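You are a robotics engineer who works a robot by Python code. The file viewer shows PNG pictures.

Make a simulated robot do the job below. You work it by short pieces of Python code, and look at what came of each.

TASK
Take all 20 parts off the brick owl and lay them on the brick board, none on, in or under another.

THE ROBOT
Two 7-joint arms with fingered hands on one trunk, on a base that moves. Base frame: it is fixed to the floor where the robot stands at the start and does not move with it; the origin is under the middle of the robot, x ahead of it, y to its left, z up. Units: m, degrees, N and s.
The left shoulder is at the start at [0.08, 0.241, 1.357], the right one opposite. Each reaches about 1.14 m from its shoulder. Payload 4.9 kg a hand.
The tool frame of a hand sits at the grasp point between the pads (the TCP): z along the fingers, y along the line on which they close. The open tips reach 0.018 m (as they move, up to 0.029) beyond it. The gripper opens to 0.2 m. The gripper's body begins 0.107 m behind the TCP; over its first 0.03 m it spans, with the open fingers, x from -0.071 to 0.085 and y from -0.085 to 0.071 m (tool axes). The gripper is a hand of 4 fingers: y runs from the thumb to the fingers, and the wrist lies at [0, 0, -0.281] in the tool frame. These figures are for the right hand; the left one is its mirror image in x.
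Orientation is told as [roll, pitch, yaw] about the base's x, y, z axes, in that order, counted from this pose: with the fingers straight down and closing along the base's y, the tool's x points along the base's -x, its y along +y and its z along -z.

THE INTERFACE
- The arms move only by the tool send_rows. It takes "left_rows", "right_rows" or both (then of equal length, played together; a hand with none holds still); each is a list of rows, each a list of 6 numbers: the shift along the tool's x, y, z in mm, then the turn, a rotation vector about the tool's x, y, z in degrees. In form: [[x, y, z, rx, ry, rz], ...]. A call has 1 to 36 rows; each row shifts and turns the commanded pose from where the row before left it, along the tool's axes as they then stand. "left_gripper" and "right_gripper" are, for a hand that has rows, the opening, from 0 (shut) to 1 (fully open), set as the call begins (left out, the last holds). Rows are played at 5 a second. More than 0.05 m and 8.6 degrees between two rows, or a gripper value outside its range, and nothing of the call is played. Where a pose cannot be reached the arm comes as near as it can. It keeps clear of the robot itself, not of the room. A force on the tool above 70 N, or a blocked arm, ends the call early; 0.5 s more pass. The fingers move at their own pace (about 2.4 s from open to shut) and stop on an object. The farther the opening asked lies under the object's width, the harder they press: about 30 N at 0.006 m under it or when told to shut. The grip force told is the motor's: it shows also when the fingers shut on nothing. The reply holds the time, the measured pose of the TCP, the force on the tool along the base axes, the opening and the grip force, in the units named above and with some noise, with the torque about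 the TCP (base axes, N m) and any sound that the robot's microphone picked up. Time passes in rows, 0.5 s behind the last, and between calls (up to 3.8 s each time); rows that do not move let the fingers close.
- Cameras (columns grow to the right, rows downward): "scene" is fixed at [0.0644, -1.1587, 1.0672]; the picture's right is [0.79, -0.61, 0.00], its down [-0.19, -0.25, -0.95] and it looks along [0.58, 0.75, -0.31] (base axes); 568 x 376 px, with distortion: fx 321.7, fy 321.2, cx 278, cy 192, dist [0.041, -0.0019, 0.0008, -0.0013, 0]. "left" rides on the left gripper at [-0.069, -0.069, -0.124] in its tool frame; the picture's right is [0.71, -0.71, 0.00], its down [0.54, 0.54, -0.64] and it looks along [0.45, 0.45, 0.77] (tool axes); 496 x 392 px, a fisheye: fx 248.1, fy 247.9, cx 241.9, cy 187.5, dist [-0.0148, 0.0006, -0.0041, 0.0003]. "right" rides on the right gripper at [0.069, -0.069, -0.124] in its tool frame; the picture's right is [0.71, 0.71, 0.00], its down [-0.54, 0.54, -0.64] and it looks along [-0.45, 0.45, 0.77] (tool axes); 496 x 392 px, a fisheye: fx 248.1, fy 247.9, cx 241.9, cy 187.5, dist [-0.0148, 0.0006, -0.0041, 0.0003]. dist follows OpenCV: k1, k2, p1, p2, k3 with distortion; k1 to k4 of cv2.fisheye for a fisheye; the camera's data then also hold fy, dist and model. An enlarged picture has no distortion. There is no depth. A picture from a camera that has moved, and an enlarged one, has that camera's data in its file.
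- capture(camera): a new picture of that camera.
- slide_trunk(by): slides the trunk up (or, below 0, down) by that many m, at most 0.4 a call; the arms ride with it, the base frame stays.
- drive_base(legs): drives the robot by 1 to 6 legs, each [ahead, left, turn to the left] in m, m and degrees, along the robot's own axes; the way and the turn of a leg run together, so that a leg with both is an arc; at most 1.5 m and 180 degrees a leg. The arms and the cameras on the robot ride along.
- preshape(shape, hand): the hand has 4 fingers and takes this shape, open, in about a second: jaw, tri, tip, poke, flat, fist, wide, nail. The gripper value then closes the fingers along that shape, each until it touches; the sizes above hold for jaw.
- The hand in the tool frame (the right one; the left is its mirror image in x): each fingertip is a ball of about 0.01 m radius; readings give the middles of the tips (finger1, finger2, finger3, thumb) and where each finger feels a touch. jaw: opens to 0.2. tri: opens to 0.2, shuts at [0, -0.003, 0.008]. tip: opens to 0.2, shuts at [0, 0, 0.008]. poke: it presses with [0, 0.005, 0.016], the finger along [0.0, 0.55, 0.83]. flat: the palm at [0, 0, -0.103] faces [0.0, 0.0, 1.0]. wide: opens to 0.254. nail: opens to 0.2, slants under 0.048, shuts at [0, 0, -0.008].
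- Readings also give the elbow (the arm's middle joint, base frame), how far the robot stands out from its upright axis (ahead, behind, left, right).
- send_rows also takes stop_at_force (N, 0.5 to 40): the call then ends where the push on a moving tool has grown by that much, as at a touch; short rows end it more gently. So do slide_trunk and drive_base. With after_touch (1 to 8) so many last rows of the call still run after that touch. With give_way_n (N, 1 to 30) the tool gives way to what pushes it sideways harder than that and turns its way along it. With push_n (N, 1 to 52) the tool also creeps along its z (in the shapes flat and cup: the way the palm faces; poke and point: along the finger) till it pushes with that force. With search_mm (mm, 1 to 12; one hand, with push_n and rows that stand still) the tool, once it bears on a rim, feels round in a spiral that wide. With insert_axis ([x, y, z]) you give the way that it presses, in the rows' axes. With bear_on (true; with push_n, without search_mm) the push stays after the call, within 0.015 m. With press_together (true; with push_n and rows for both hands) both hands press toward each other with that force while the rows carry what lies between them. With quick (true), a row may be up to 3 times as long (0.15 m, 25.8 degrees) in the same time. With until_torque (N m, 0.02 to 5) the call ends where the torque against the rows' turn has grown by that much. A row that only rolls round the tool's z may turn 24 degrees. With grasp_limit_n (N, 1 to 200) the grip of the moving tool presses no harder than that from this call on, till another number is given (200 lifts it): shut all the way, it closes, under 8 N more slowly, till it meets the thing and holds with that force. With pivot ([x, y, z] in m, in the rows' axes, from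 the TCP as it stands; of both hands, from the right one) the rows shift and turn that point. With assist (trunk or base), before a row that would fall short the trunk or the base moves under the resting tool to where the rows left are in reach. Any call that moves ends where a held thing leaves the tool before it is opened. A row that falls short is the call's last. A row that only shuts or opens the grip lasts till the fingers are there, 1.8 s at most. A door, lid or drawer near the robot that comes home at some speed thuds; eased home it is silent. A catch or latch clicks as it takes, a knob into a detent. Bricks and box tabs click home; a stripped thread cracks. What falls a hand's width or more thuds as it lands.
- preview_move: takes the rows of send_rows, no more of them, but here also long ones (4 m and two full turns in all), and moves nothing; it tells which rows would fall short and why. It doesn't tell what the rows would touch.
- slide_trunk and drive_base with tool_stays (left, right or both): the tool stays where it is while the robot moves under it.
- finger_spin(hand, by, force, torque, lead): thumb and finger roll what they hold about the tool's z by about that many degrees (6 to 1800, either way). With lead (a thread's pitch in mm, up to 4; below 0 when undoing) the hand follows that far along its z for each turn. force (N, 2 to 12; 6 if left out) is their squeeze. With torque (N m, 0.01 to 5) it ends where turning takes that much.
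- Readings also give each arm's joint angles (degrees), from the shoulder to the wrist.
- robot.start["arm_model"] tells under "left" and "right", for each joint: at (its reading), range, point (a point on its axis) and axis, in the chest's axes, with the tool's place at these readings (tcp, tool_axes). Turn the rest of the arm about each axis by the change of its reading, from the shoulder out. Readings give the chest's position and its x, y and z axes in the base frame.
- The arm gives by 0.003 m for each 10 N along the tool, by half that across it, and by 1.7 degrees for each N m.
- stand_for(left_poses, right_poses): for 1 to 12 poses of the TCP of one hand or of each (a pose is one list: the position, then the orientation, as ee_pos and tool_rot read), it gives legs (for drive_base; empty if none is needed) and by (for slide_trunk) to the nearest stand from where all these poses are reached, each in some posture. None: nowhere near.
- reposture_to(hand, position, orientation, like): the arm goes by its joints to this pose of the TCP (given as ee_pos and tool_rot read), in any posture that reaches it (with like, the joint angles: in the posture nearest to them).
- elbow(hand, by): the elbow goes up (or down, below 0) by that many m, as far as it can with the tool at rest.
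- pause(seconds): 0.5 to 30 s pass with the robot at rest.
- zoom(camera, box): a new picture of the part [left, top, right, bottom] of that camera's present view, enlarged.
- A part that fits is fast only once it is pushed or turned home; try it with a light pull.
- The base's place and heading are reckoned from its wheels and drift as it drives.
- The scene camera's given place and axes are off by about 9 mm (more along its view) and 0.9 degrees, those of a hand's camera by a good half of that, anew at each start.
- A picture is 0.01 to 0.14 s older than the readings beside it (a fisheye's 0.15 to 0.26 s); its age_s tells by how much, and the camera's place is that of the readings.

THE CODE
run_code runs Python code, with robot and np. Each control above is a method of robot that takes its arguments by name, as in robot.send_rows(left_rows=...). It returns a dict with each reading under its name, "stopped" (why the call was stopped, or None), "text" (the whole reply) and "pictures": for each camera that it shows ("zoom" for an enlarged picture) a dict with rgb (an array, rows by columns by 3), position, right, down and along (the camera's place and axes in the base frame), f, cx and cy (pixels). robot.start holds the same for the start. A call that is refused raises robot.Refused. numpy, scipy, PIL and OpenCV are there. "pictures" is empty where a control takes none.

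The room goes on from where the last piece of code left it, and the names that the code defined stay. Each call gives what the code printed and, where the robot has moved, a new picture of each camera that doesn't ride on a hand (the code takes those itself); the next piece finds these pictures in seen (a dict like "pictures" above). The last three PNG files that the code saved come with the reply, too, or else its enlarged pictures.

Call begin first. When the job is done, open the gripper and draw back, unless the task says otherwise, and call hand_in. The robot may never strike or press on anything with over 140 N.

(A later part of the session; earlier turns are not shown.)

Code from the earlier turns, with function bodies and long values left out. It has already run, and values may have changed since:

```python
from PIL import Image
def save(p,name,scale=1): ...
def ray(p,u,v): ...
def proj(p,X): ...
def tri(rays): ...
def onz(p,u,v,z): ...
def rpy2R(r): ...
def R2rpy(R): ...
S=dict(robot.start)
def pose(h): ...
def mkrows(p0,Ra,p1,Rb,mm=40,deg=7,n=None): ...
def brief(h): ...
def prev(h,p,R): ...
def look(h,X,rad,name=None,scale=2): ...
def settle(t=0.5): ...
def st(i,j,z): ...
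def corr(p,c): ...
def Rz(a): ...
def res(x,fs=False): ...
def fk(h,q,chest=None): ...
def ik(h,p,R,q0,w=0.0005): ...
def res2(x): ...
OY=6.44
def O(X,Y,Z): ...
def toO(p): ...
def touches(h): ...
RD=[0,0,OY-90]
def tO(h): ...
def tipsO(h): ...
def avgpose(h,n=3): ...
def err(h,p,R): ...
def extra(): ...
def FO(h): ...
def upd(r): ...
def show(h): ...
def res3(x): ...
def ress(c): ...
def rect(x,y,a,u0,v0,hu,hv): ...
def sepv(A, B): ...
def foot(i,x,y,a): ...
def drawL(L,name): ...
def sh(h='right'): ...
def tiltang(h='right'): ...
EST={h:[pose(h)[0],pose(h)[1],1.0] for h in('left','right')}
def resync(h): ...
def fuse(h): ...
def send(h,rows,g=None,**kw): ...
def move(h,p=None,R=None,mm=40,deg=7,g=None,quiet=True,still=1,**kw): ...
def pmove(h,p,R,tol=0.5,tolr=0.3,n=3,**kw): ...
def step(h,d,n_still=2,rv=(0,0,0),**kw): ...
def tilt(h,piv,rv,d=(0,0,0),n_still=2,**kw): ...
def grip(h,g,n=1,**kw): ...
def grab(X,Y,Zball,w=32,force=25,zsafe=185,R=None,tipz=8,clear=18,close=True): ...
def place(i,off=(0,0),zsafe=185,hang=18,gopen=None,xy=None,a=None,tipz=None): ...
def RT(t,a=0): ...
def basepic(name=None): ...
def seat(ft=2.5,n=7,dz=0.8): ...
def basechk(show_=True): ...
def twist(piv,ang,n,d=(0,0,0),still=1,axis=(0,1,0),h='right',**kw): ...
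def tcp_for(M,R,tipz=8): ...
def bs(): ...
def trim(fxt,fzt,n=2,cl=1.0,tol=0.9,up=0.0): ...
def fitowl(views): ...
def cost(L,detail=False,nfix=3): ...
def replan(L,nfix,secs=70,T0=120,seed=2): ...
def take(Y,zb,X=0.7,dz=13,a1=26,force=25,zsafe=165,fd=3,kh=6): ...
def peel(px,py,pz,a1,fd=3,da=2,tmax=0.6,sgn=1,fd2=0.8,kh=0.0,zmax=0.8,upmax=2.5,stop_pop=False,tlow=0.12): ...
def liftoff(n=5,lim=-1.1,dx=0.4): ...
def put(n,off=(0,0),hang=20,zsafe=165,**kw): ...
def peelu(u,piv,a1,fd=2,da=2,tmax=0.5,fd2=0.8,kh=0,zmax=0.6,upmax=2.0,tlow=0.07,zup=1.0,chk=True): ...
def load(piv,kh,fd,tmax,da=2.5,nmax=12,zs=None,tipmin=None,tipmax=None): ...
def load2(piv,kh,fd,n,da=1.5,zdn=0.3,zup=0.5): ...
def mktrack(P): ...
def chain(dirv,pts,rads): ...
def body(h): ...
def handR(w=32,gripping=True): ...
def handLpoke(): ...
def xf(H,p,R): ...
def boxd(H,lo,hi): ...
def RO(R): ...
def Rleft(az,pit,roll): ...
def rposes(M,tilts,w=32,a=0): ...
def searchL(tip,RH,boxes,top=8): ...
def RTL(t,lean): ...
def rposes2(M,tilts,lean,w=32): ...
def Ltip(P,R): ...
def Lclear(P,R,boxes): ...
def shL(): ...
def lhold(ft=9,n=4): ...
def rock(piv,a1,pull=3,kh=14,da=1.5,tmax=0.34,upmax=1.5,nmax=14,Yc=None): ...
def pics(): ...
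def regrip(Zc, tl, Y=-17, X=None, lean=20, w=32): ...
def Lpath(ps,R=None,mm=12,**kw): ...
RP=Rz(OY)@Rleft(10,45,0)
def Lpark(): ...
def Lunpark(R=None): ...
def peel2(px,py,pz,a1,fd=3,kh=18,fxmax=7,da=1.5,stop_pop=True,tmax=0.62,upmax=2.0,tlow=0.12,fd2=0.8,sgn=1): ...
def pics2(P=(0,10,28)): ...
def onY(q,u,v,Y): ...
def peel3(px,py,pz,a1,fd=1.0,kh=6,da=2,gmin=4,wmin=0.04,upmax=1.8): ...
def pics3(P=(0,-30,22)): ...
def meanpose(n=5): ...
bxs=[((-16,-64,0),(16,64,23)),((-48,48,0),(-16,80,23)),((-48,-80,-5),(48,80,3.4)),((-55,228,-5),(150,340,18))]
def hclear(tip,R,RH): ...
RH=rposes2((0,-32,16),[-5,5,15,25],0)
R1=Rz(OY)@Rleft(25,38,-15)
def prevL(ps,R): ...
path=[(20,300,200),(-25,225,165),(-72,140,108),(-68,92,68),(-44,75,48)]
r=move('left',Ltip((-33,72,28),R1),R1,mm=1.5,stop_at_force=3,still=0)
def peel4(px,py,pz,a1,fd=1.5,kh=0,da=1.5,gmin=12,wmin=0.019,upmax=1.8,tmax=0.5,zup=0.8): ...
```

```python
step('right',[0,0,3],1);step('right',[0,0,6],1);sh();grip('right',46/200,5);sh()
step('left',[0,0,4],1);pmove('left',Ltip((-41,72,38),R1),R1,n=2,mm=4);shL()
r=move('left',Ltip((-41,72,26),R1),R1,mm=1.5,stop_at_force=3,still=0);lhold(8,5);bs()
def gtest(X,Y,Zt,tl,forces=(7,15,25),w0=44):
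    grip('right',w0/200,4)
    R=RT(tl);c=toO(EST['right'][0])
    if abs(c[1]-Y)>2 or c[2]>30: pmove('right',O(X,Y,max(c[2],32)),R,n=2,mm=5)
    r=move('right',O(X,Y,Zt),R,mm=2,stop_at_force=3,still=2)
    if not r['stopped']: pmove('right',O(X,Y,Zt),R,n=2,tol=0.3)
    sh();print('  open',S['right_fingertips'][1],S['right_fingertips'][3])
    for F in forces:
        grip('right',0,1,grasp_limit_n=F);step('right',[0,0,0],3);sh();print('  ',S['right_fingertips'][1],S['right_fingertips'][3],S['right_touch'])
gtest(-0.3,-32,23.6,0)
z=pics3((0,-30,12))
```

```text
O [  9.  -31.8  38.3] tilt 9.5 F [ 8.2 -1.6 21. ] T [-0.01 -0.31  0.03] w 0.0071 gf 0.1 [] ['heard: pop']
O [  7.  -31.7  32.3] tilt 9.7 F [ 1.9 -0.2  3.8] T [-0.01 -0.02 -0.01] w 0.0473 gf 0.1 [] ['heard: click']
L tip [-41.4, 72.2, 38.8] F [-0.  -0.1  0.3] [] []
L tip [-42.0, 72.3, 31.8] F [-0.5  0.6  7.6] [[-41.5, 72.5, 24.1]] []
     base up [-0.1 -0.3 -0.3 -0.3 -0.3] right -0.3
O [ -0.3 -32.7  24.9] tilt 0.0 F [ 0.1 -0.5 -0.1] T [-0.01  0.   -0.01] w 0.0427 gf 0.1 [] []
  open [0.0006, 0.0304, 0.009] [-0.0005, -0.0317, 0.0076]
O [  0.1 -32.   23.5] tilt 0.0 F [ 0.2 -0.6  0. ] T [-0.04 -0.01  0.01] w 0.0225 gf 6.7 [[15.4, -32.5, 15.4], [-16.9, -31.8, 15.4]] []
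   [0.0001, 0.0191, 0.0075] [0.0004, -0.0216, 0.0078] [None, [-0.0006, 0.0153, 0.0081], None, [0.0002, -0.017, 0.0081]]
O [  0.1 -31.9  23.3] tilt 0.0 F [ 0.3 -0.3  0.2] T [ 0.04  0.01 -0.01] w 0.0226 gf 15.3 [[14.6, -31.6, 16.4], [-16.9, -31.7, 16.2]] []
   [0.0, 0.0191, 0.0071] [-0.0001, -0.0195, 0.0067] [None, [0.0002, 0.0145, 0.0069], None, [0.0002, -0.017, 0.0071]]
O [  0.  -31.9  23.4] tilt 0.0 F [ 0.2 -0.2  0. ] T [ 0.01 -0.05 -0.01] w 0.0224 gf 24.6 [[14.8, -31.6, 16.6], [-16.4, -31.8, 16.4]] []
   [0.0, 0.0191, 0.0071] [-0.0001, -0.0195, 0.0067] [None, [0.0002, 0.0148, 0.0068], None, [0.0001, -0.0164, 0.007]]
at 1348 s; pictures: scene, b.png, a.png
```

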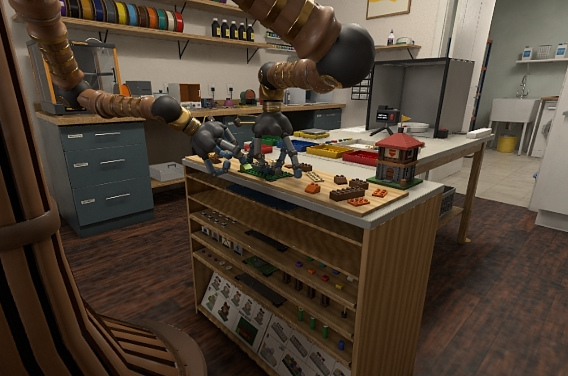

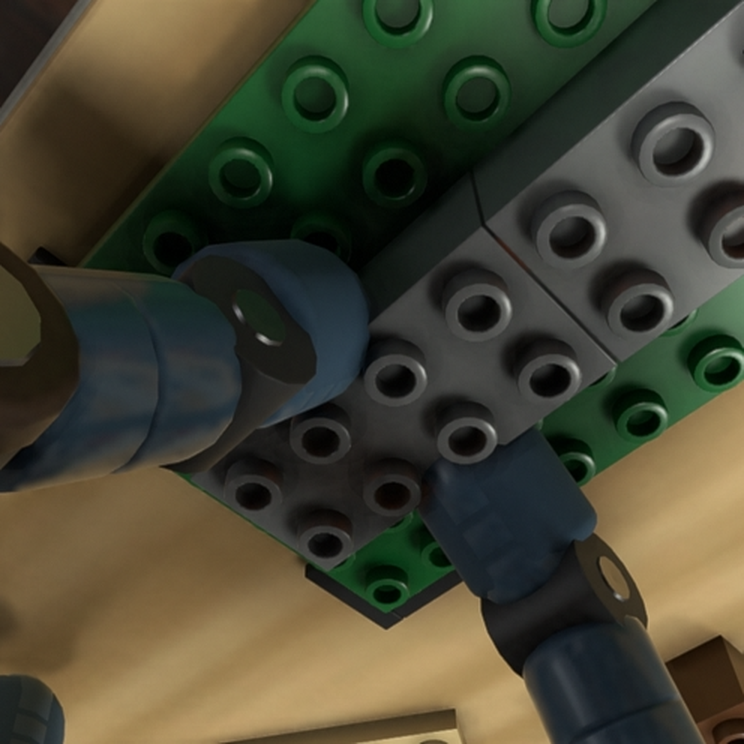

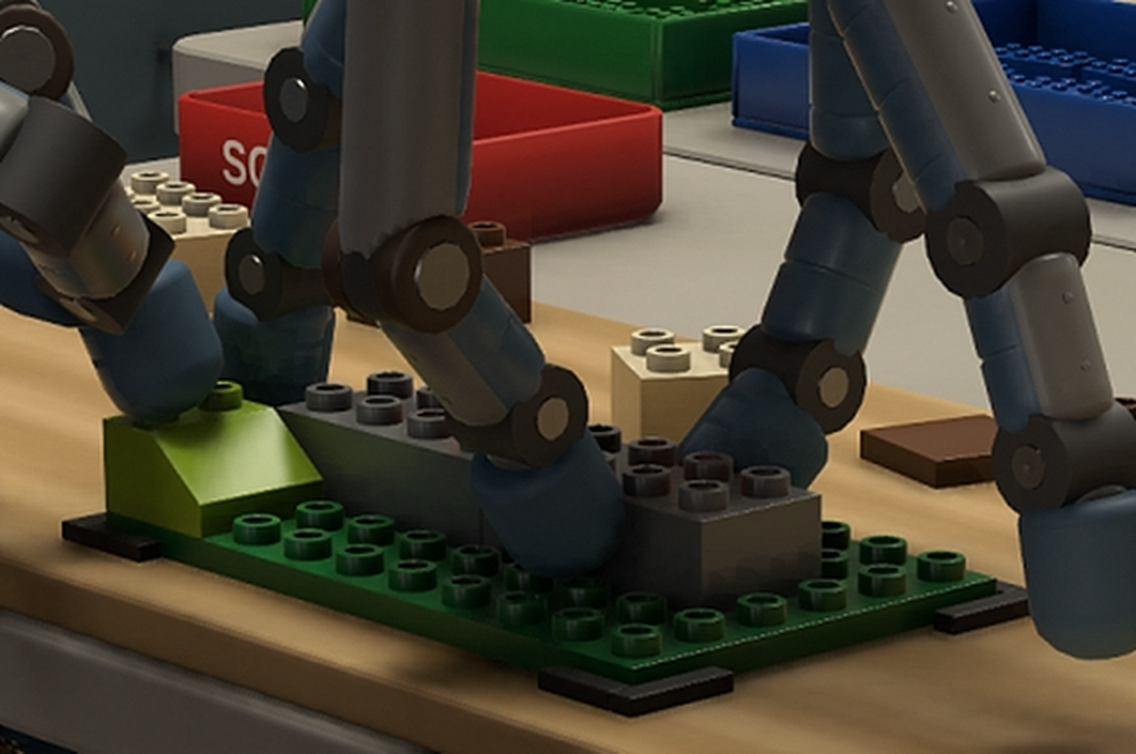

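```python
def ttest(Y,n=4,da=1.2,piv=(0,16)):
    for k in range(n):
        tilt('right',(piv[0],Y,piv[1]),(0,da,0),n_still=2);f,t=FO('right');tp=tipsO('right')
        print('%5.1f'%tiltang(),f,t,S['right_grasp_force'],S['right_grip_width'],S['right_fingertips'][1],S['right_fingertips'][3],[x for x in S['right_touch'] if x],extra())
ttest(-32,3)
ttest(-32,3,-1.2)
ttest(-32,3,-1.2)
ttest(-32,3,1.2)
```

```text
1.1 [-0.   0.4 -0.3] [-0.04 -0.09 -0.02] 25.0 0.0225 [0.0001, 0.0181, 0.0077] [-0.0001, -0.0195, 0.0067] [[0.0002, 0.0155, 0.0065], [-0.0001, -0.0156, 0.0064]] []
  2.0 [-0.   0.5 -0.1] [-0.02 -0.15 -0.01] 25.1 0.0225 [0.0001, 0.0181, 0.0077] [-0.0001, -0.0195, 0.0067] [[0.0004, 0.0148, 0.0068], [-0.0002, -0.0161, 0.007]] []
  3.3 [ 0.   0.3 -0.3] [ 0.01 -0.13 -0.03] 25.1 0.0225 [0.0001, 0.0181, 0.0077] [-0.0001, -0.0195, 0.0067] [[-0.0002, 0.016, 0.0089], [0.0002, -0.0172, 0.0071]] []
  2.1 [ 1.1 -0.9 -0.1] [0.   0.   0.03] 25.3 0.023 [0.0001, 0.0181, 0.0077] [0.0, -0.0187, 0.0062] [[0.0002, 0.0151, 0.0067], [-0.0005, -0.0154, 0.0069]] []
  1.0 [-0.1 -0.3  0. ] [ 0.01 -0.01 -0.01] 25.0 0.0229 [0.0007, 0.0179, 0.0073] [0.0, -0.0187, 0.0062] [[0.0004, 0.0147, 0.0069], [0.0005, -0.0162, 0.0068]] []
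  0.2 [-0.2 -0.5  0.2] [-0.    0.06  0.01] 25.1 0.023 [0.0002, 0.0186, 0.0061] [0.0, -0.0187, 0.0062] [[-0.0004, 0.015, 0.0075], [0.0003, -0.0162, 0.0079]] []
 -1.0 [-0.2  1.8  1.6] [ 0.03  0.13 -0.02] 24.9 0.0229 [0.0012, 0.0191, 0.007] [0.0, -0.0187, 0.0062] [[0.001, 0.0159, 0.0067], [-0.0001, -0.0157, 0.0071]] []
 -2.0 [0.5 1.7 2. ] [0.01 0.16 0.  ] 25.2 0.0224 [0.0007, 0.0196, 0.0078] [0.0, -0.0187, 0.0062] [[-0.0006, 0.0157, 0.0066], [0.0014, -0.0153, 0.0074]] []
 -3.4 [-0.7 -0.1  2.3] [-0.02  0.18  0.05] 25.1 0.0224 [0.0007, 0.0196, 0.0078] [0.0, -0.0187, 0.0062] [[0.0001, 0.0155, 0.0069], [0.0008, -0.0156, 0.0078]] []
 -2.4 [0.4 0.5 1.5] [-0.01  0.12 -0.02] 25.2 0.0224 [0.0007, 0.0196, 0.0078] [0.0, -0.0187, 0.0062] [[0.0004, 0.0161, 0.0071], [0.0004, -0.0156, 0.0069]] []
 -1.4 [-1.2 -0.3  0.2] [-0.02  0.07  0.  ] 24.8 0.0224 [0.0013, 0.0185, 0.007] [0.0, -0.0187, 0.0062] [[0.0013, 0.0162, 0.0065], [0.0001, -0.0156, 0.007]] []
 -0.1 [ 0.1  0.6 -0. ] [-0.01  0.05 -0.01] 24.6 0.0224 [0.001, 0.0175, 0.0064] [0.0, -0.0187, 0.0062] [[0.0006, 0.0154, 0.0068], [0.0001, -0.016, 0.0076]] []
at 1358 s; pictures: scene
```

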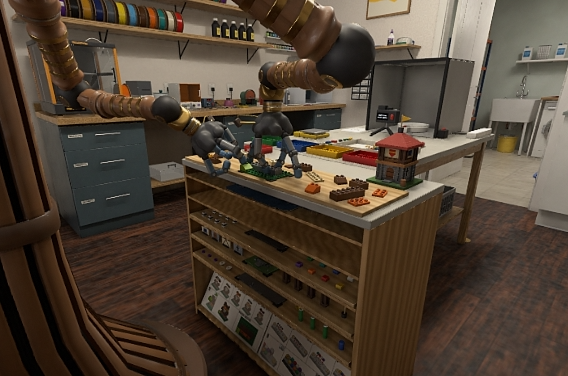

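```python
grip('right',37/200,4);sh();print(tipsO('right'))
for i in range(10):
    step('right',[0,0,-0.7],2);f,t=FO('right');print(toO(pose('right')[0]).round(1),f,[x for x in (tO('right') or []) if x],[tipsO('right')[k] for k in (1,3)])
    if f[2]>3: break
grip('right',0,1,grasp_limit_n=3);step('right',[0,0,0],2);sh();print(tipsO('right'))
for i in range(8):
    f,t=FO('right')
    if f[2]>6: break
    step('right',[0,0,-0.7],2);f,t=FO('right');print(toO(pose('right')[0]).round(1),f,S['right_grip_width'],[x for x in (tO('right') or []) if x],[tipsO('right')[k] for k in (1,3)])
z=pics3((0,-30,12))
```

```text
O [  1.2 -32.2  24.1] tilt -0.2 F [-0.   0.4  0. ] T [-0.03  0.03  0.04] w 0.0373 gf 0.1 [] []
[[1.5, 114.0, 37.4], [29.1, -32.6, 16.4], [1.9, -174.7, 36.1], [-26.7, -32.2, 15.7]]
[ -0.3 -32.4  24.2] [ 0.7 -0.1  1.3] [] [[27.6, -32.8, 16.6], [-28.2, -32.5, 15.7]]
[  1.7 -32.4  23.9] [ 0.8 -0.2  2.6] [] [[29.6, -32.8, 16.3], [-26.2, -32.3, 15.4]]
[  0.2 -32.1  22.4] [ 2.  -0.1  4.7] [[26.4, -31.4, 4.2]] [[29.6, -32.5, 14.6], [-27.6, -32.0, 13.9]]
O [  0.2 -32.2  22.9] tilt -0.3 F [ 2.9 -0.2  6.3] T [-0.01  0.17  0.  ] w 0.0281 gf 2.3 [[15.1, -31.7, 14.9]] []
[[0.1, 101.2, 26.1], [21.9, -32.8, 14.9], [0.8, -164.6, 24.2], [-24.7, -32.5, 16.2]]
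at 1364 s; pictures: scene, b.png, a.png
```

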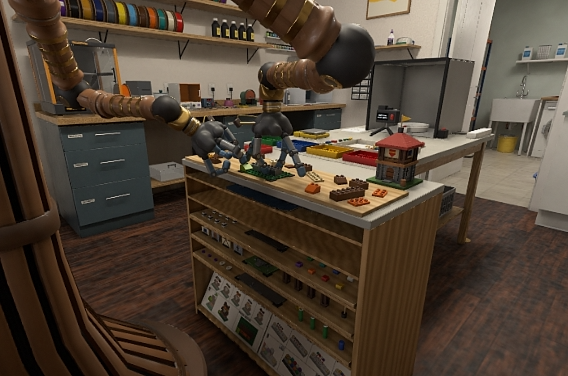

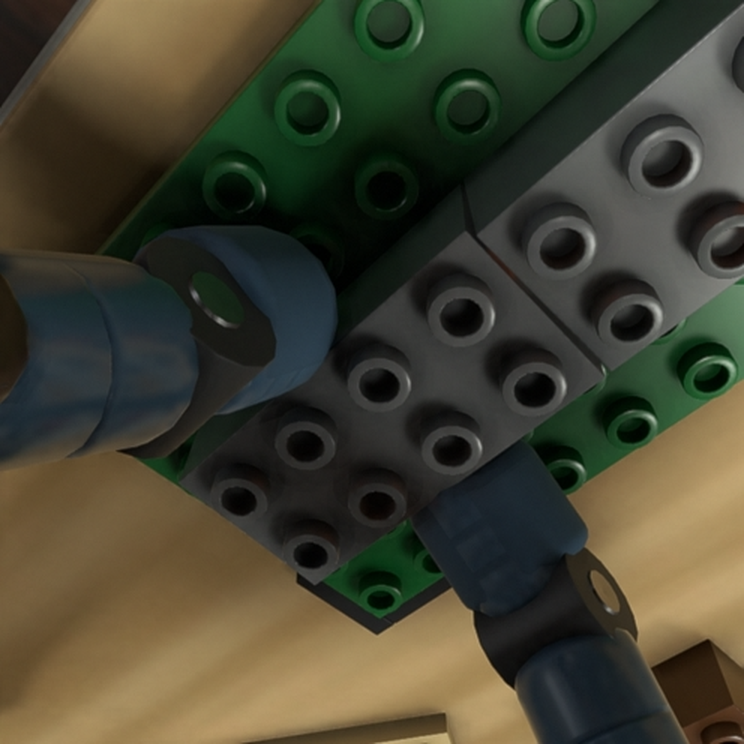

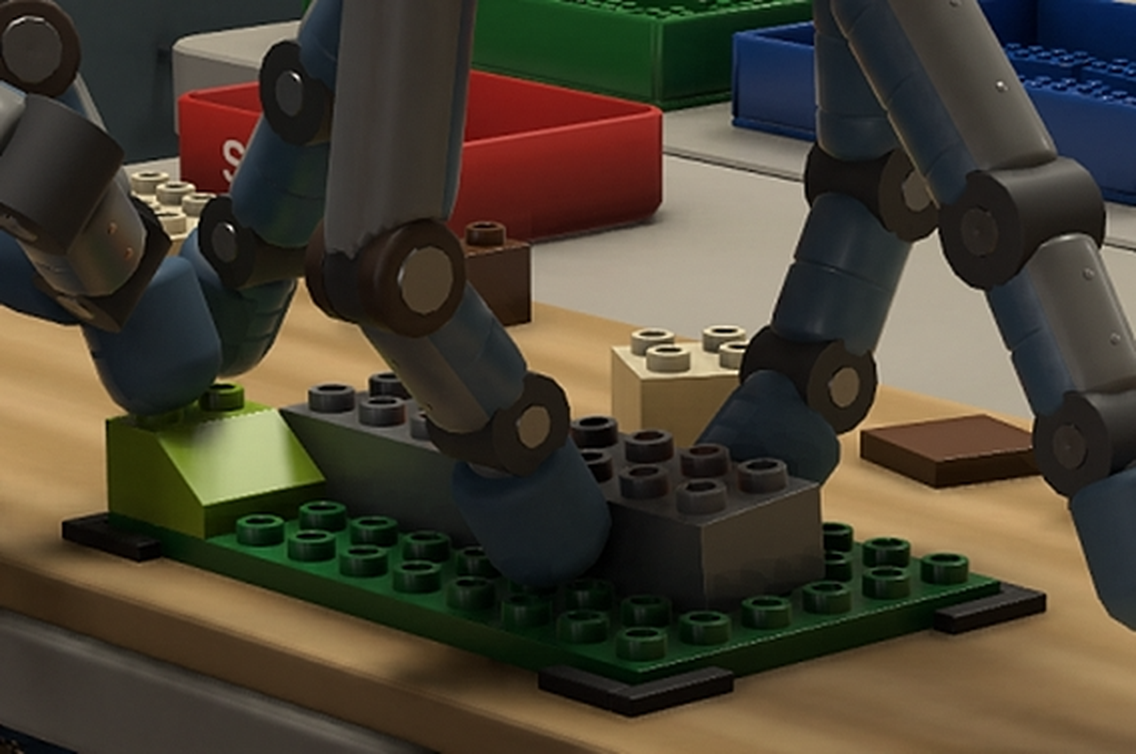

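```python
z=robot.zoom(camera='scene',box=[258,160,290,181])['pictures']['zoom']
im=z['rgb'].astype(float);im=(255*(im/255)**0.6).astype(np.uint8);Image.fromarray(im).resize((im.shape[1]*2,im.shape[0]*2),Image.LANCZOS).save('a.png')
zz=look('left',O(0,-25,10),0.05);im=zz['rgb'].astype(float);im=(255*(im/255)**0.7).astype(np.uint8);Image.fromarray(im).resize((im.shape[1]*2,im.shape[0]*2),Image.LANCZOS).save('b.png')
sh();shL()
```

```text
O [  0.2 -32.2  22.9] tilt -0.3 F [ 2.9 -0.2  6.3] T [-0.01  0.17  0.  ] w 0.0281 gf 2.3 [[15.1, -31.7, 14.9]] []
L tip [-40.4, 72.5, 29.3] F [-1.2  0.7  4.2] [] []
at 1364 s; pictures: a.png, b.png
```

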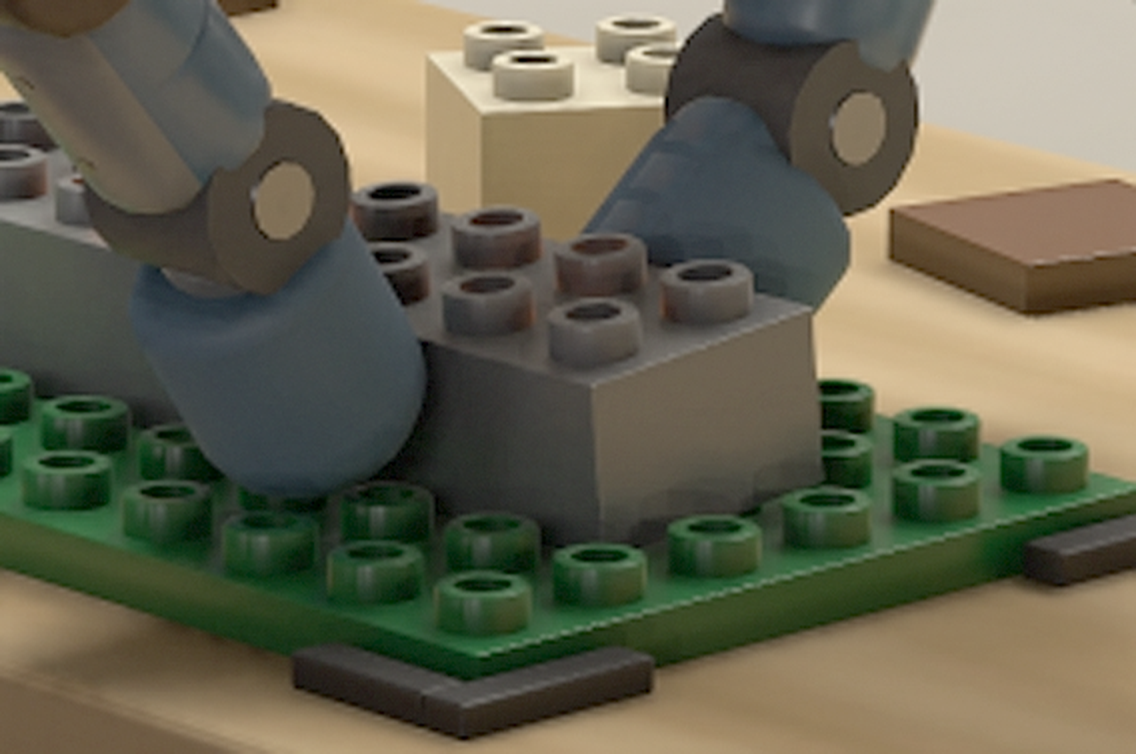

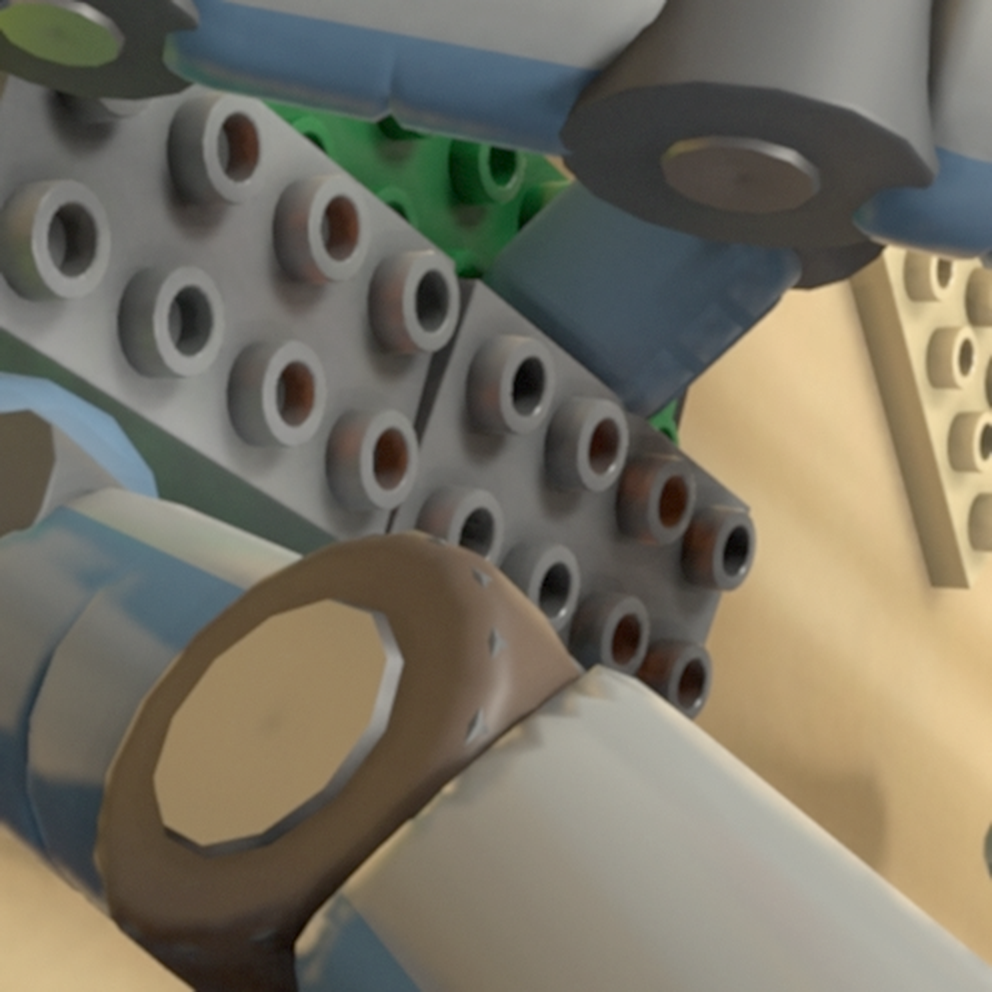

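```python
lhold(9,4)
step('right',[0.5,0,0.6],1)
grip('right',0,1,grasp_limit_n=12);step('right',[0,0,0],2);sh();print(tipsO('right'))
grip('right',0,1,grasp_limit_n=27);step('right',[0,0,0],2);sh();print(tipsO('right'))
def gpic():
    z=robot.zoom(camera='scene',box=[258,158,290,181])['pictures']['zoom']
    return (255*(z['rgb']/255.)**0.65).astype(np.uint8)
ims=[gpic()]
for a in (2,4.2,6.5):
    ok=peel4(10,-32,1,a,fd=3,kh=-12,da=1.1);ims.append(gpic())
    if not ok: break
while len(ims)<4: ims.append(ims[-1]*0)
Image.fromarray(np.vstack([np.hstack(ims[:2]),np.hstack(ims[2:4])])).save('a.png')
```

```text
L tip [-41.9, 71.6, 28.5] F [-1.6  0.4  7.7] [[-41.4, 70.8, 23.5]] []
O [  2.8 -33.   28.9] tilt -0.4 F [ 3.4 -0.7 18.6] T [-0.07 -0.04  0.02] w 0.0287 gf 11.9 [[15.4, -32.5, 16.8], [-15.5, -34.3, 16.6]] ['heard: click']
[[3.3, 83.1, 23.9], [17.4, -32.8, 25.0], [2.3, -151.2, 23.2], [-14.3, -32.2, 23.9]]
O [  3.  -33.   29.1] tilt -0.5 F [ 4.9 -0.5 19.5] T [ 0.02 -0.07  0.03] w 0.028 gf 27.1 [[15.5, -34.1, 16.3], [-16.0, -33.1, 15.8]] []
[[2.6, 85.8, 24.3], [17.6, -32.8, 25.2], [2.3, -151.2, 23.9], [-14.0, -32.2, 24.1]]
  0.5 F [ 5.8  0.2 16.4] T [-0.03 -0.14  0.02] gf 27.4 w 0.0277 c [(16.5, 24.9), (-13.9, 25.0)] t [16.7, 17.4] up [-0.3 -0.4 -0.4 -0.4 -0.3] L 7.2
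  1.5 F [ 5.6  0.3 13.4] T [ 0.01 -0.21 -0.01] gf 27.5 w 0.0276 c [(17.5, 24.7), (-12.9, 25.3)] t [16.4, 15.9] up [-0.3 -0.4 -0.4 -0.4 -0.3] L 6.6
  2.6 F [ 4.4 -0.7 11.2] T [ 0.01 -0.08  0.01] gf 27.1 w 0.0271 c [(16.8, 25.6), (-13.1, 25.4)] t [16.4, 17.2] up [-0.3 -0.4 -0.4 -0.4 -0.3] L 6.6
  3.8 F [4.1 0.5 8.3] T [-0.03 -0.12 -0.01] gf 26.7 w 0.0267 c [(18.2, 26.2), (-12.6, 25.6)] t [16.1, 16.0] up [-0.3 -0.3 -0.4 -0.4 -0.3] L 6.6
  4.9 F [ 3.7 -0.4  6.5] T [ 0.07 -0.14  0.07] gf 27.0 w 0.0264 c [(18.0, 26.0), (-13.3, 26.8)] t [15.9, 16.7] up [-0.3 -0.3 -0.4 -0.4 -0.3] L 6.7
  6.1 F [3.7 0.5 4.1] T [ 0.   -0.16  0.03] gf 27.0 w 0.026 c [(18.2, 25.7), (-13.2, 25.8)] t [17.1, 16.6] up [-0.3 -0.3 -0.4 -0.4 -0.3] L 7.1
at 1378 s; pictures: scene, a.png
```

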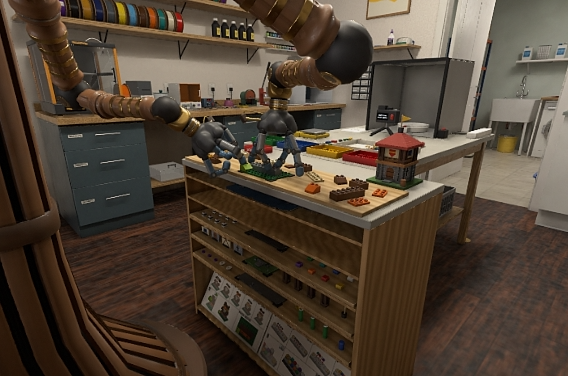

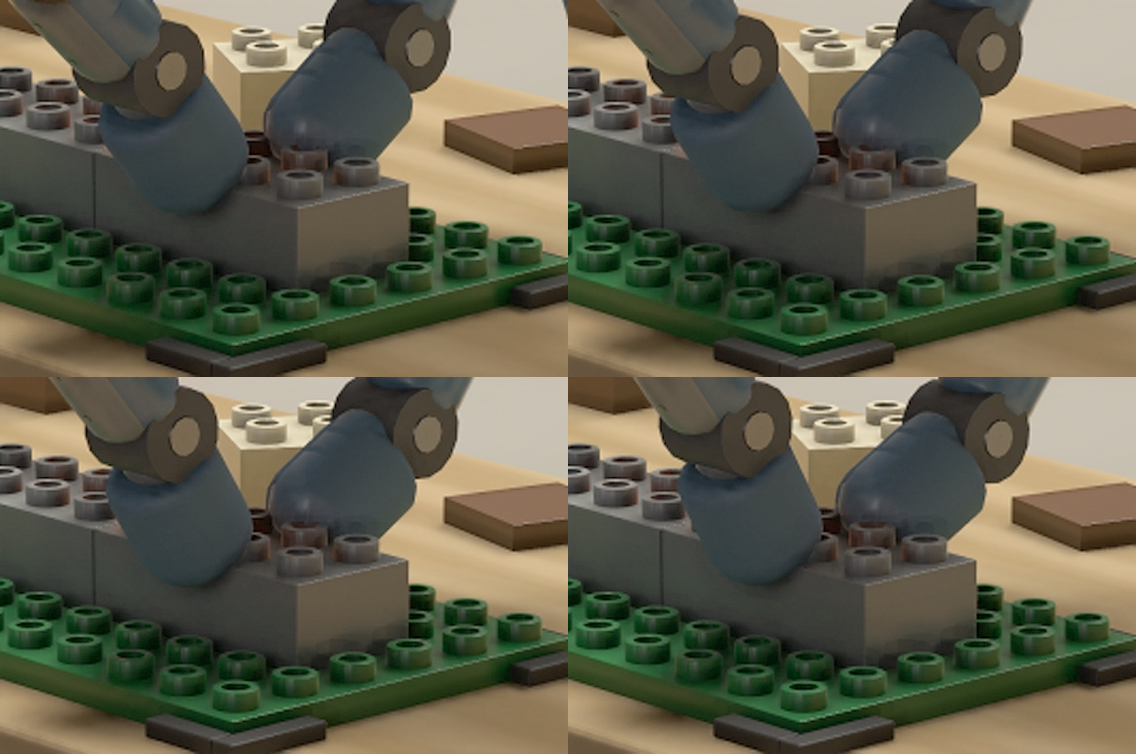

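```python
step('right',[-0.8,0,1.0],1);grip('right',50/200,5);step('right',[0,0,4],1);sh();bs()
def Lout(R,ps):
    step('left',[0,0,3],1);Lpath(ps[:2],R,mm=6);Lpath(ps[2:],R,mm=25)
Lout(R1,[(-42,72,40),(-47,76,50),(-68,92,68),(-72,140,108),(-25,225,165),(20,300,200)])
move('right',O(0,-32,100),RD,mm=15,still=2);bs()
Lpath([(10,640,220)],RP,mm=35)
ims=[]
Ry=[0,0,OY-90-45]
move('right',O(20,-32,140),Ry,still=1)
for shp in ('tip','nail','tri','jaw'):
    upd(robot.preshape(shape=shp,hand='right'));grip('right',30/200,14)
    print(shp,S['right_grip_width'],S['right_fingertips'])
    z=robot.zoom(camera='scene',box=[228,70,318,130])['pictures']['zoom'];ims.append((255*(z['rgb']/255.)**0.75).astype(np.uint8))
Image.fromarray(np.vstack([np.hstack(ims[:2]),np.hstack(ims[2:4])])).save('a.png')
```

```text
O [  4.5 -33.4  34. ] tilt 6.0 F [0.  0.3 0.4] T [-0.01  0.    0.01] w 0.0493 gf 0.1 [] []
     base up [-0.3 -0.3 -0.4 -0.4 -0.3] right 0.0
L tip [-47.6, 76.7, 49.4] F [ 0.5 -0.1 -0.1] [] []
L tip [17.6, 300.2, 199.2] F [-0.9 -0.3  0.2] [] []
     base up [-0.3 -0.3 -0.3 -0.3 -0.3] right 0.0
L tip [7.6, 639.9, 218.2] F [-0.1 -0.4 -0.4] [] []
tip 0.0298 [[0.1455, 0.0006, -0.0129], [0.0001, 0.0246, 0.0076], [-0.1463, -0.0002, -0.013], [0.0001, -0.0243, 0.0082]]
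nail 0.0302 [[0.1455, 0.0006, -0.0129], [0.0001, 0.0247, -0.008], [-0.1466, -0.0014, -0.0146], [0.0002, -0.0249, -0.0074]]
tri 0.03 [[0.0238, 0.0007, 0.0076], [0.0005, 0.0242, 0.008], [-0.0239, 0.0009, 0.0079], [0.0005, -0.0248, 0.0072]]
jaw 0.0301 [[0.0242, 0.0, 0.0082], [0.0004, 0.0238, 0.0084], [-0.0246, 0.0001, 0.0085], [0.0011, -0.0252, 0.0078]]
at 1422 s; pictures: scene, a.png
```

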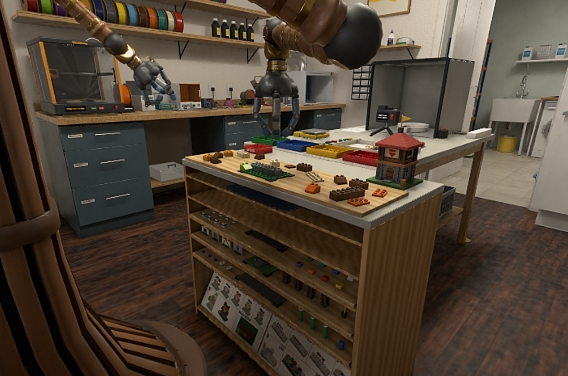

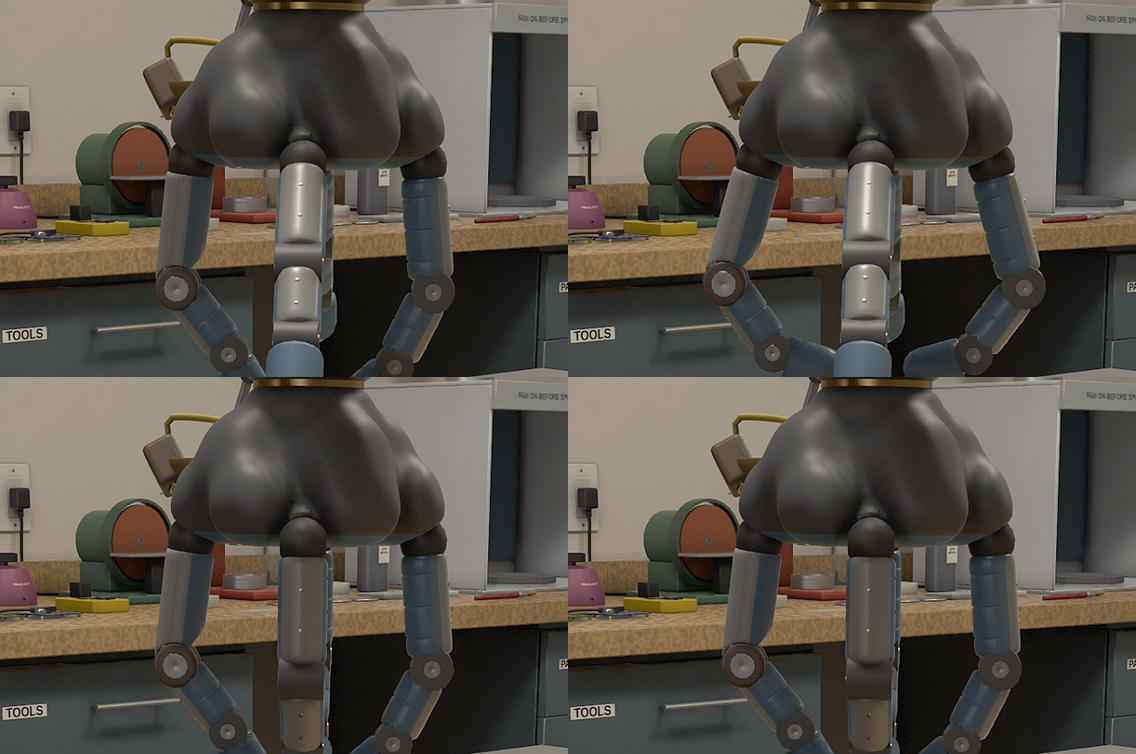

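```python
ims=[]
move('right',O(20,-32,140),[0,0,OY-90-25],still=1)
for shp in ('tip','nail'):
    upd(robot.preshape(shape=shp,hand='right'))
    for w in (44,32):
        grip('right',w/200,12);print(shp,S['right_grip_width'],S['right_fingertips'])
        z=robot.zoom(camera='scene',box=[252,114,297,144])['pictures']['zoom'];ims.append((255*(z['rgb']/255.)**0.7).astype(np.uint8))
    for w in (24,16,8,0):
        grip('right',w/200,5,grasp_limit_n=10);print(shp,S['right_grip_width'],S['right_fingertips'])
Image.fromarray(np.vstack([np.hstack(ims[:2]),np.hstack(ims[2:4])])).save('a.png')
```

```text
tip 0.0426 [[0.1443, -0.0001, -0.0139], [-0.0001, 0.031, 0.0076], [-0.1449, -0.0002, -0.0124], [-0.0004, -0.03, 0.0077]]
tip 0.0327 [[0.1449, 0.0003, -0.0115], [0.0002, 0.0246, 0.0076], [-0.1437, 0.0, -0.0103], [0.0001, -0.0258, 0.0076]]
tip 0.0243 [[0.1444, 0.0, -0.0121], [-0.0004, 0.022, 0.0085], [-0.1457, -0.0005, -0.0127], [0.0009, -0.0211, 0.0077]]
tip 0.0159 [[0.1439, 0.0, -0.0112], [-0.0007, 0.0175, 0.008], [-0.1456, 0.0006, -0.0129], [-0.0001, -0.0178, 0.0075]]
tip 0.0079 [[0.1458, 0.0001, -0.0133], [-0.0001, 0.0127, 0.008], [-0.1456, 0.0006, -0.0129], [0.0004, -0.0135, 0.0081]]
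tip 0.0001 [[0.125, -0.0004, 0.0022], [-0.0004, 0.0078, 0.0081], [-0.124, -0.0003, 0.0027], [-0.0002, -0.0062, 0.0076]]
nail 0.0432 [[0.1428, 0.0002, -0.011], [0.0007, 0.032, -0.0084], [-0.1442, 0.0006, -0.0112], [-0.0006, -0.0319, -0.008]]
nail 0.0314 [[0.1461, -0.0006, -0.0139], [-0.0004, 0.0261, -0.0077], [-0.1461, 0.0, -0.0132], [0.0002, -0.0263, -0.0075]]
nail 0.0235 [[0.1442, -0.0006, -0.0128], [0.0004, 0.0211, -0.008], [-0.1461, 0.0, -0.0132], [0.0001, -0.0223, -0.0076]]
nail 0.017 [[0.1446, 0.0002, -0.012], [-0.0004, 0.018, -0.0079], [-0.1461, 0.0, -0.0132], [-0.0001, -0.0186, -0.0084]]
nail 0.0077 [[0.147, 0.0002, -0.0138], [-0.0003, 0.0135, -0.008], [-0.1433, 0.0003, -0.0119], [-0.0003, -0.0128, -0.0074]]
nail 0.0 [[0.126, 0.0, 0.0022], [-0.0001, 0.0072, -0.0093], [-0.1219, 0.0006, 0.0035], [-0.0002, -0.0064, -0.0092]]
at 1457 s; pictures: scene, a.png
```

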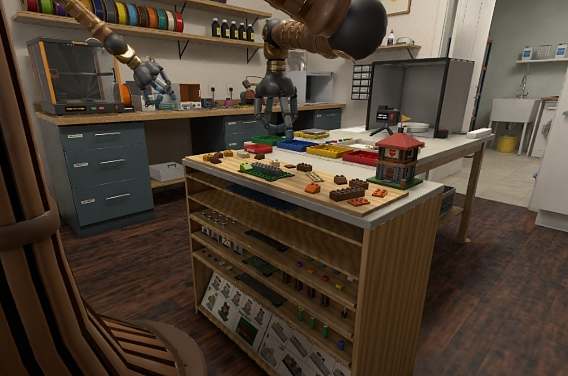

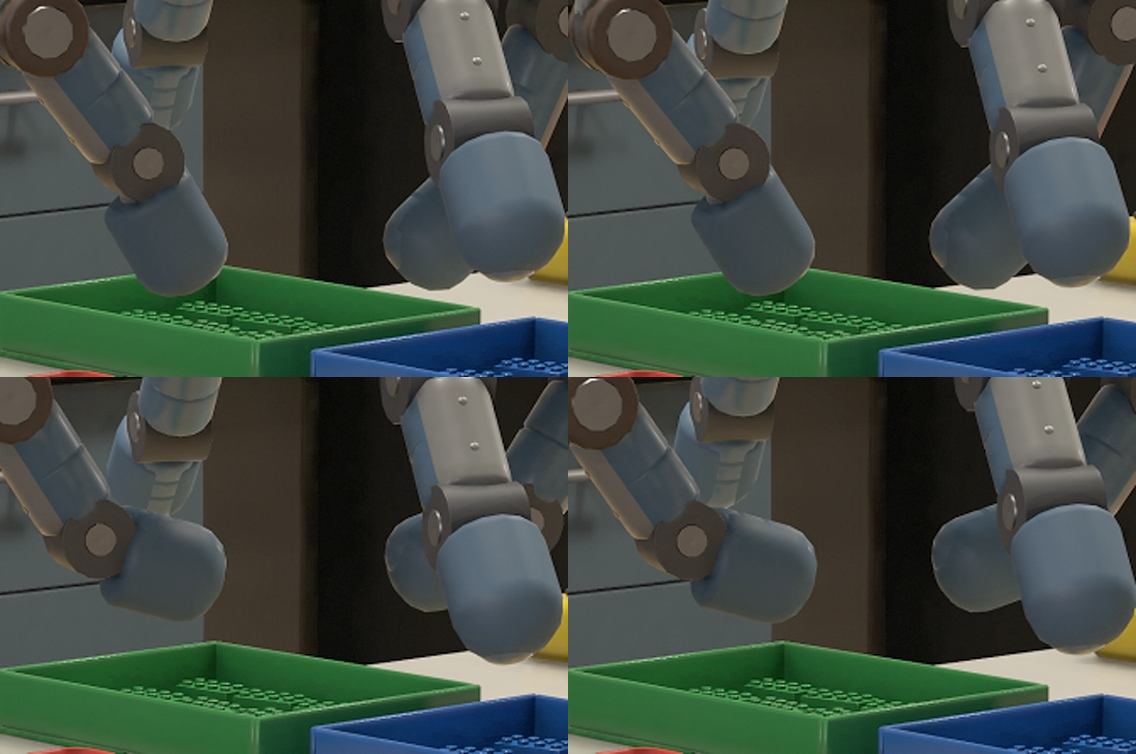

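```python
upd(robot.preshape(shape='tip',hand='right'))
move('right',O(20,-32,130),[0,0,OY-90-42],still=1)
ims=[]
for w in (100,130,160,190):
    grip('right',w/200,10 if w==100 else 4);print(S['right_grip_width'],S['right_fingertips'])
    z=robot.zoom(camera='scene',box=[222,96,282,146])['pictures']['zoom'];ims.append((255*(z['rgb']/255.)**0.7).astype(np.uint8))
Image.fromarray(np.vstack([np.hstack(ims[:2]),np.hstack(ims[2:4])])).save('a.png')
```

```text
0.0995 [[0.1464, -0.0002, -0.0129], [-0.0005, 0.0601, 0.0083], [-0.1441, 0.0, -0.0112], [-0.0001, -0.0602, 0.0084]]
0.1298 [[0.1464, -0.0002, -0.0129], [-0.0001, 0.0745, 0.0082], [-0.1441, 0.0, -0.0112], [-0.0004, -0.0754, 0.0078]]
0.159 [[0.1464, -0.0002, -0.0129], [-0.0008, 0.09, 0.0078], [-0.1441, 0.0, -0.0112], [0.0002, -0.0889, 0.0078]]
0.1904 [[0.1464, -0.0002, -0.0129], [-0.0001, 0.1044, 0.0072], [-0.1441, 0.0, -0.0112], [-0.0001, -0.1053, 0.0078]]
at 1467 s; pictures: scene, a.png
```

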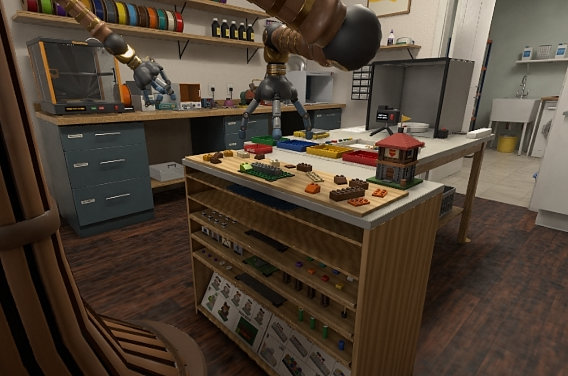

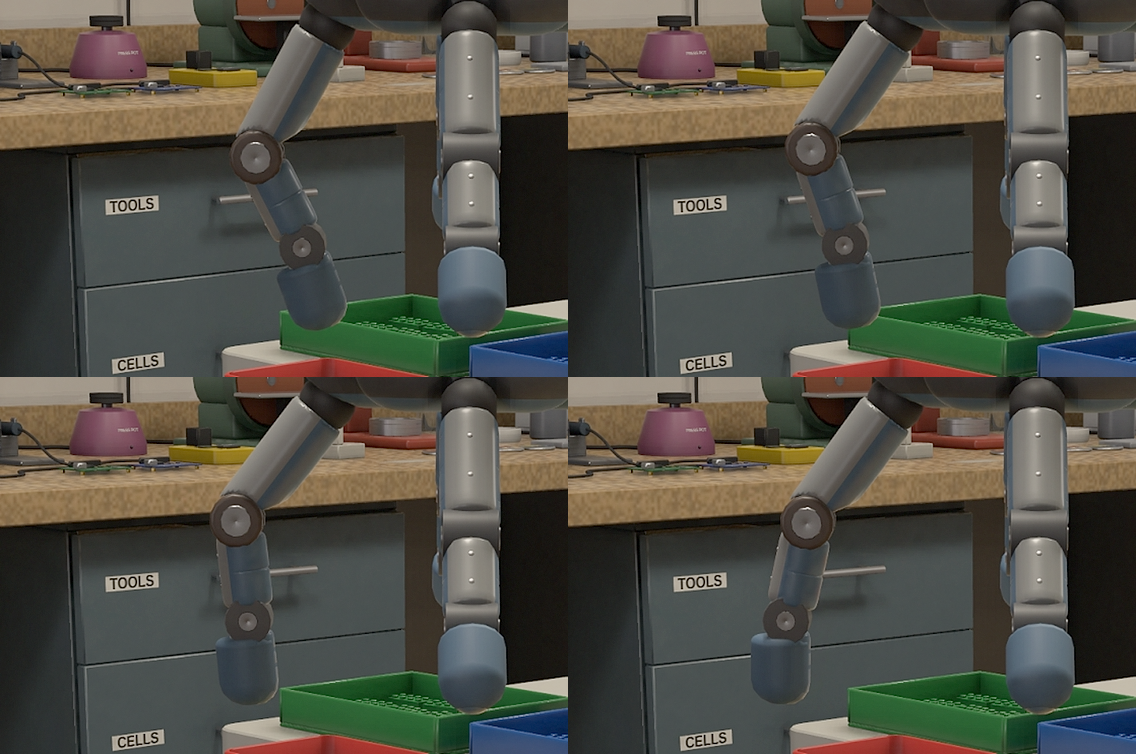

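```python
def handRw(w=170):
    o=body('right');r=w/2+10
    for d in[(0,1),(0,-1)]: o+=chain(d,[(r,8),(r,-20),(r,-56),(58,-112)],[11,12,13])
    for d in[(1,0),(-1,0)]: o+=chain(d,[(146,-13),(133,-32),(104,-66),(58,-112)],[11,12,13])
    return np.array(o)
TH=np.array([0,-95.,8]);RW=RT(-5)
def rwide(Y):
    R=RO(RW);return np.concatenate([xf(handRw(),np.array(c)-R@TH,R) for c in[(-30,Y,15),(-20,Y,15),(-12,Y,30),(-30,Y,45)]])
print(RO(RW)@TH)
RHw=rwide(-32);RHp=np.concatenate([RHw,rposes2((0,-32,16),[-5,5,15],0)])
for tip in [(-36,16,14),(-36,32,14),(-40,72,32),(-6,32,33),(-6,48,33)]:
    print(tip,[tuple(float(x) for x in r) for r in searchL(tip,RHw,bxs,top=2)],[tuple(float(x) for x in r) for r in searchL(tip,RHp,bxs,top=3)])
```

```text
[-93.9413  -0.     -16.2494]
(-36, 16, 14) [(24.2, 24.4, 8.1, 20.0, 45.0, 0.0, -0.98), (22.4, 22.4, 8.0, 10.0, 40.0, 0.0, -0.95)] [(8.2, 8.2, 3.2, 0.0, 25.0, 15.0, -0.83), (7.1, 7.2, 2.4, 10.0, 25.0, 0.0, -0.85), (3.2, 3.2, 3.9, -10.0, 25.0, 15.0, -0.83)]
(-36, 32, 14) [(27.5, 30.3, 9.2, 10.0, 40.0, 15.0, -0.94), (26.0, 26.2, 8.7, 0.0, 35.0, 15.0, -0.91)] [(9.6, 12.3, 3.2, 0.0, 25.0, 15.0, -0.83), (8.2, 8.7, 2.7, 20.0, 25.0, 75.0, -0.48), (8.2, 8.2, 6.3, 0.0, 30.0, 15.0, -0.88)]
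(-40, 72, 32) [(53.8, 55.7, 17.9, 50.0, 35.0, -30.0, -0.87), (53.6, 57.0, 17.9, 40.0, 35.0, -30.0, -0.87)] [(16.3, 16.3, 19.5, 20.0, 40.0, -15.0, -0.94), (16.3, 16.3, 18.8, 20.0, 35.0, -15.0, -0.91), (16.3, 16.3, 17.7, 30.0, 35.0, -15.0, -0.91)]
(-6, 32, 33) [(20.0, 20.0, 8.5, 60.0, 40.0, -45.0, -0.83), (18.4, 21.7, 6.1, 50.0, 35.0, -45.0, -0.79)] [(-10.4, -10.4, 2.3, 0.0, 30.0, 45.0, -0.75), (-15.2, -15.2, 3.8, -10.0, 30.0, 45.0, -0.75), (-17.5, -17.5, 5.7, 70.0, 55.0, -30.0, -0.95)]
(-6, 48, 33) [(26.6, 26.6, 10.2, 40.0, 35.0, -45.0, -0.79), (26.1, 26.3, 8.7, 40.0, 40.0, -30.0, -0.9)] [(-9.9, -9.9, 2.5, 0.0, 30.0, 45.0, -0.75), (-11.1, -11.1, 3.8, -10.0, 30.0, 45.0, -0.75), (-13.1, -13.1, 2.9, 20.0, 30.0, -45.0, -0.75)]
at 1467 s; pictures: none, as the robot has not moved
```

```python
def Rth(c,R=None):
    R=RW if R is None else R
    return O(*c)-R@TH/1000
def thumb(): return np.array(tipsO('right')[3])
grip('right',170/200,3,grasp_limit_n=30)
move('right',Rth((-29,-32,90)),RW,still=2);pmove('right',Rth((-29,-32,40)),RW,n=2);print(tipsO('right'))
r=move('right',Rth((-29,-32,20)),RW,mm=5,stop_at_force=2,still=1);print(r['stopped'])
r=move('right',Rth((-29,-32,12)),RW,mm=1,stop_at_force=1.5,still=0);sh();print(tipsO('right'))
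step('right',[0,0,1.0],2);sh();print(tipsO('right'));bs()
R2=Rz(OY)@Rleft(10,40,15)
path2=[(20,300,200),(-25,225,165),(-62,115,110),(-56,40,60),(-38,32,30)]
for a,b in zip(path2[:-1],path2[1:]):
    print(b,[hclear(np.array(a)*(1-s)+np.array(b)*s,R2,RHw) for s in (0.33,0.66,1)])
print(prevL(path2+[(-36,32,14)],R2))
z=pics3((0,-30,12))
```

```text
[[62.4, 110.3, 67.5], [159.7, -33.3, 57.2], [62.5, -178.5, 67.5], [-30.2, -32.8, 39.2]]
None
O [ 64.4 -31.9  28.9] tilt -5.0 F [ 0.3 -0.6  2.6] T [-0.01  0.32  0.01] w 0.1693 gf 0.0 [] []
[[63.3, 111.2, 40.1], [160.3, -32.6, 29.5], [62.9, -177.6, 40.1], [-29.7, -31.7, 12.1]]
O [ 64.2 -31.5  29. ] tilt -5.0 F [-0.1  0.1  1. ] T [-0.01  0.02 -0.01] w 0.1693 gf 0.0 [] []
[[62.8, 111.7, 40.0], [160.1, -32.0, 29.6], [62.9, -177.1, 40.5], [-29.9, -31.5, 12.2]]
     base up [-0.3 -0.3 -0.3 -0.3 -0.3] right 0.0
(-25, 225, 165) [(137.5, 137.5, 140.0), (119.8, 119.8, 131.0), (106.6, 106.6, 122.4)]
(-62, 115, 110) [(87.6, 87.6, 109.9), (71.0, 71.0, 109.0), (51.8, 51.8, 96.6)]
(-56, 40, 60) [(33.0, 33.0, 81.1), (21.4, 21.4, 66.0), (24.6, 24.6, 50.3)]
(-38, 32, 30) [(26.1, 26.1, 39.9), (28.6, 28.6, 28.8), (31.1, 31.1, 17.5)]
every row is in reach
left fingertips at the last pose, as now bent (base frame): [[0.593, -0.241, 0.851], [0.565, -0.263, 0.819], [0.578, -0.305, 0.837], [0.621, -0.275, 0.814]]
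at 1477 s; pictures: scene, b.png, a.png
```

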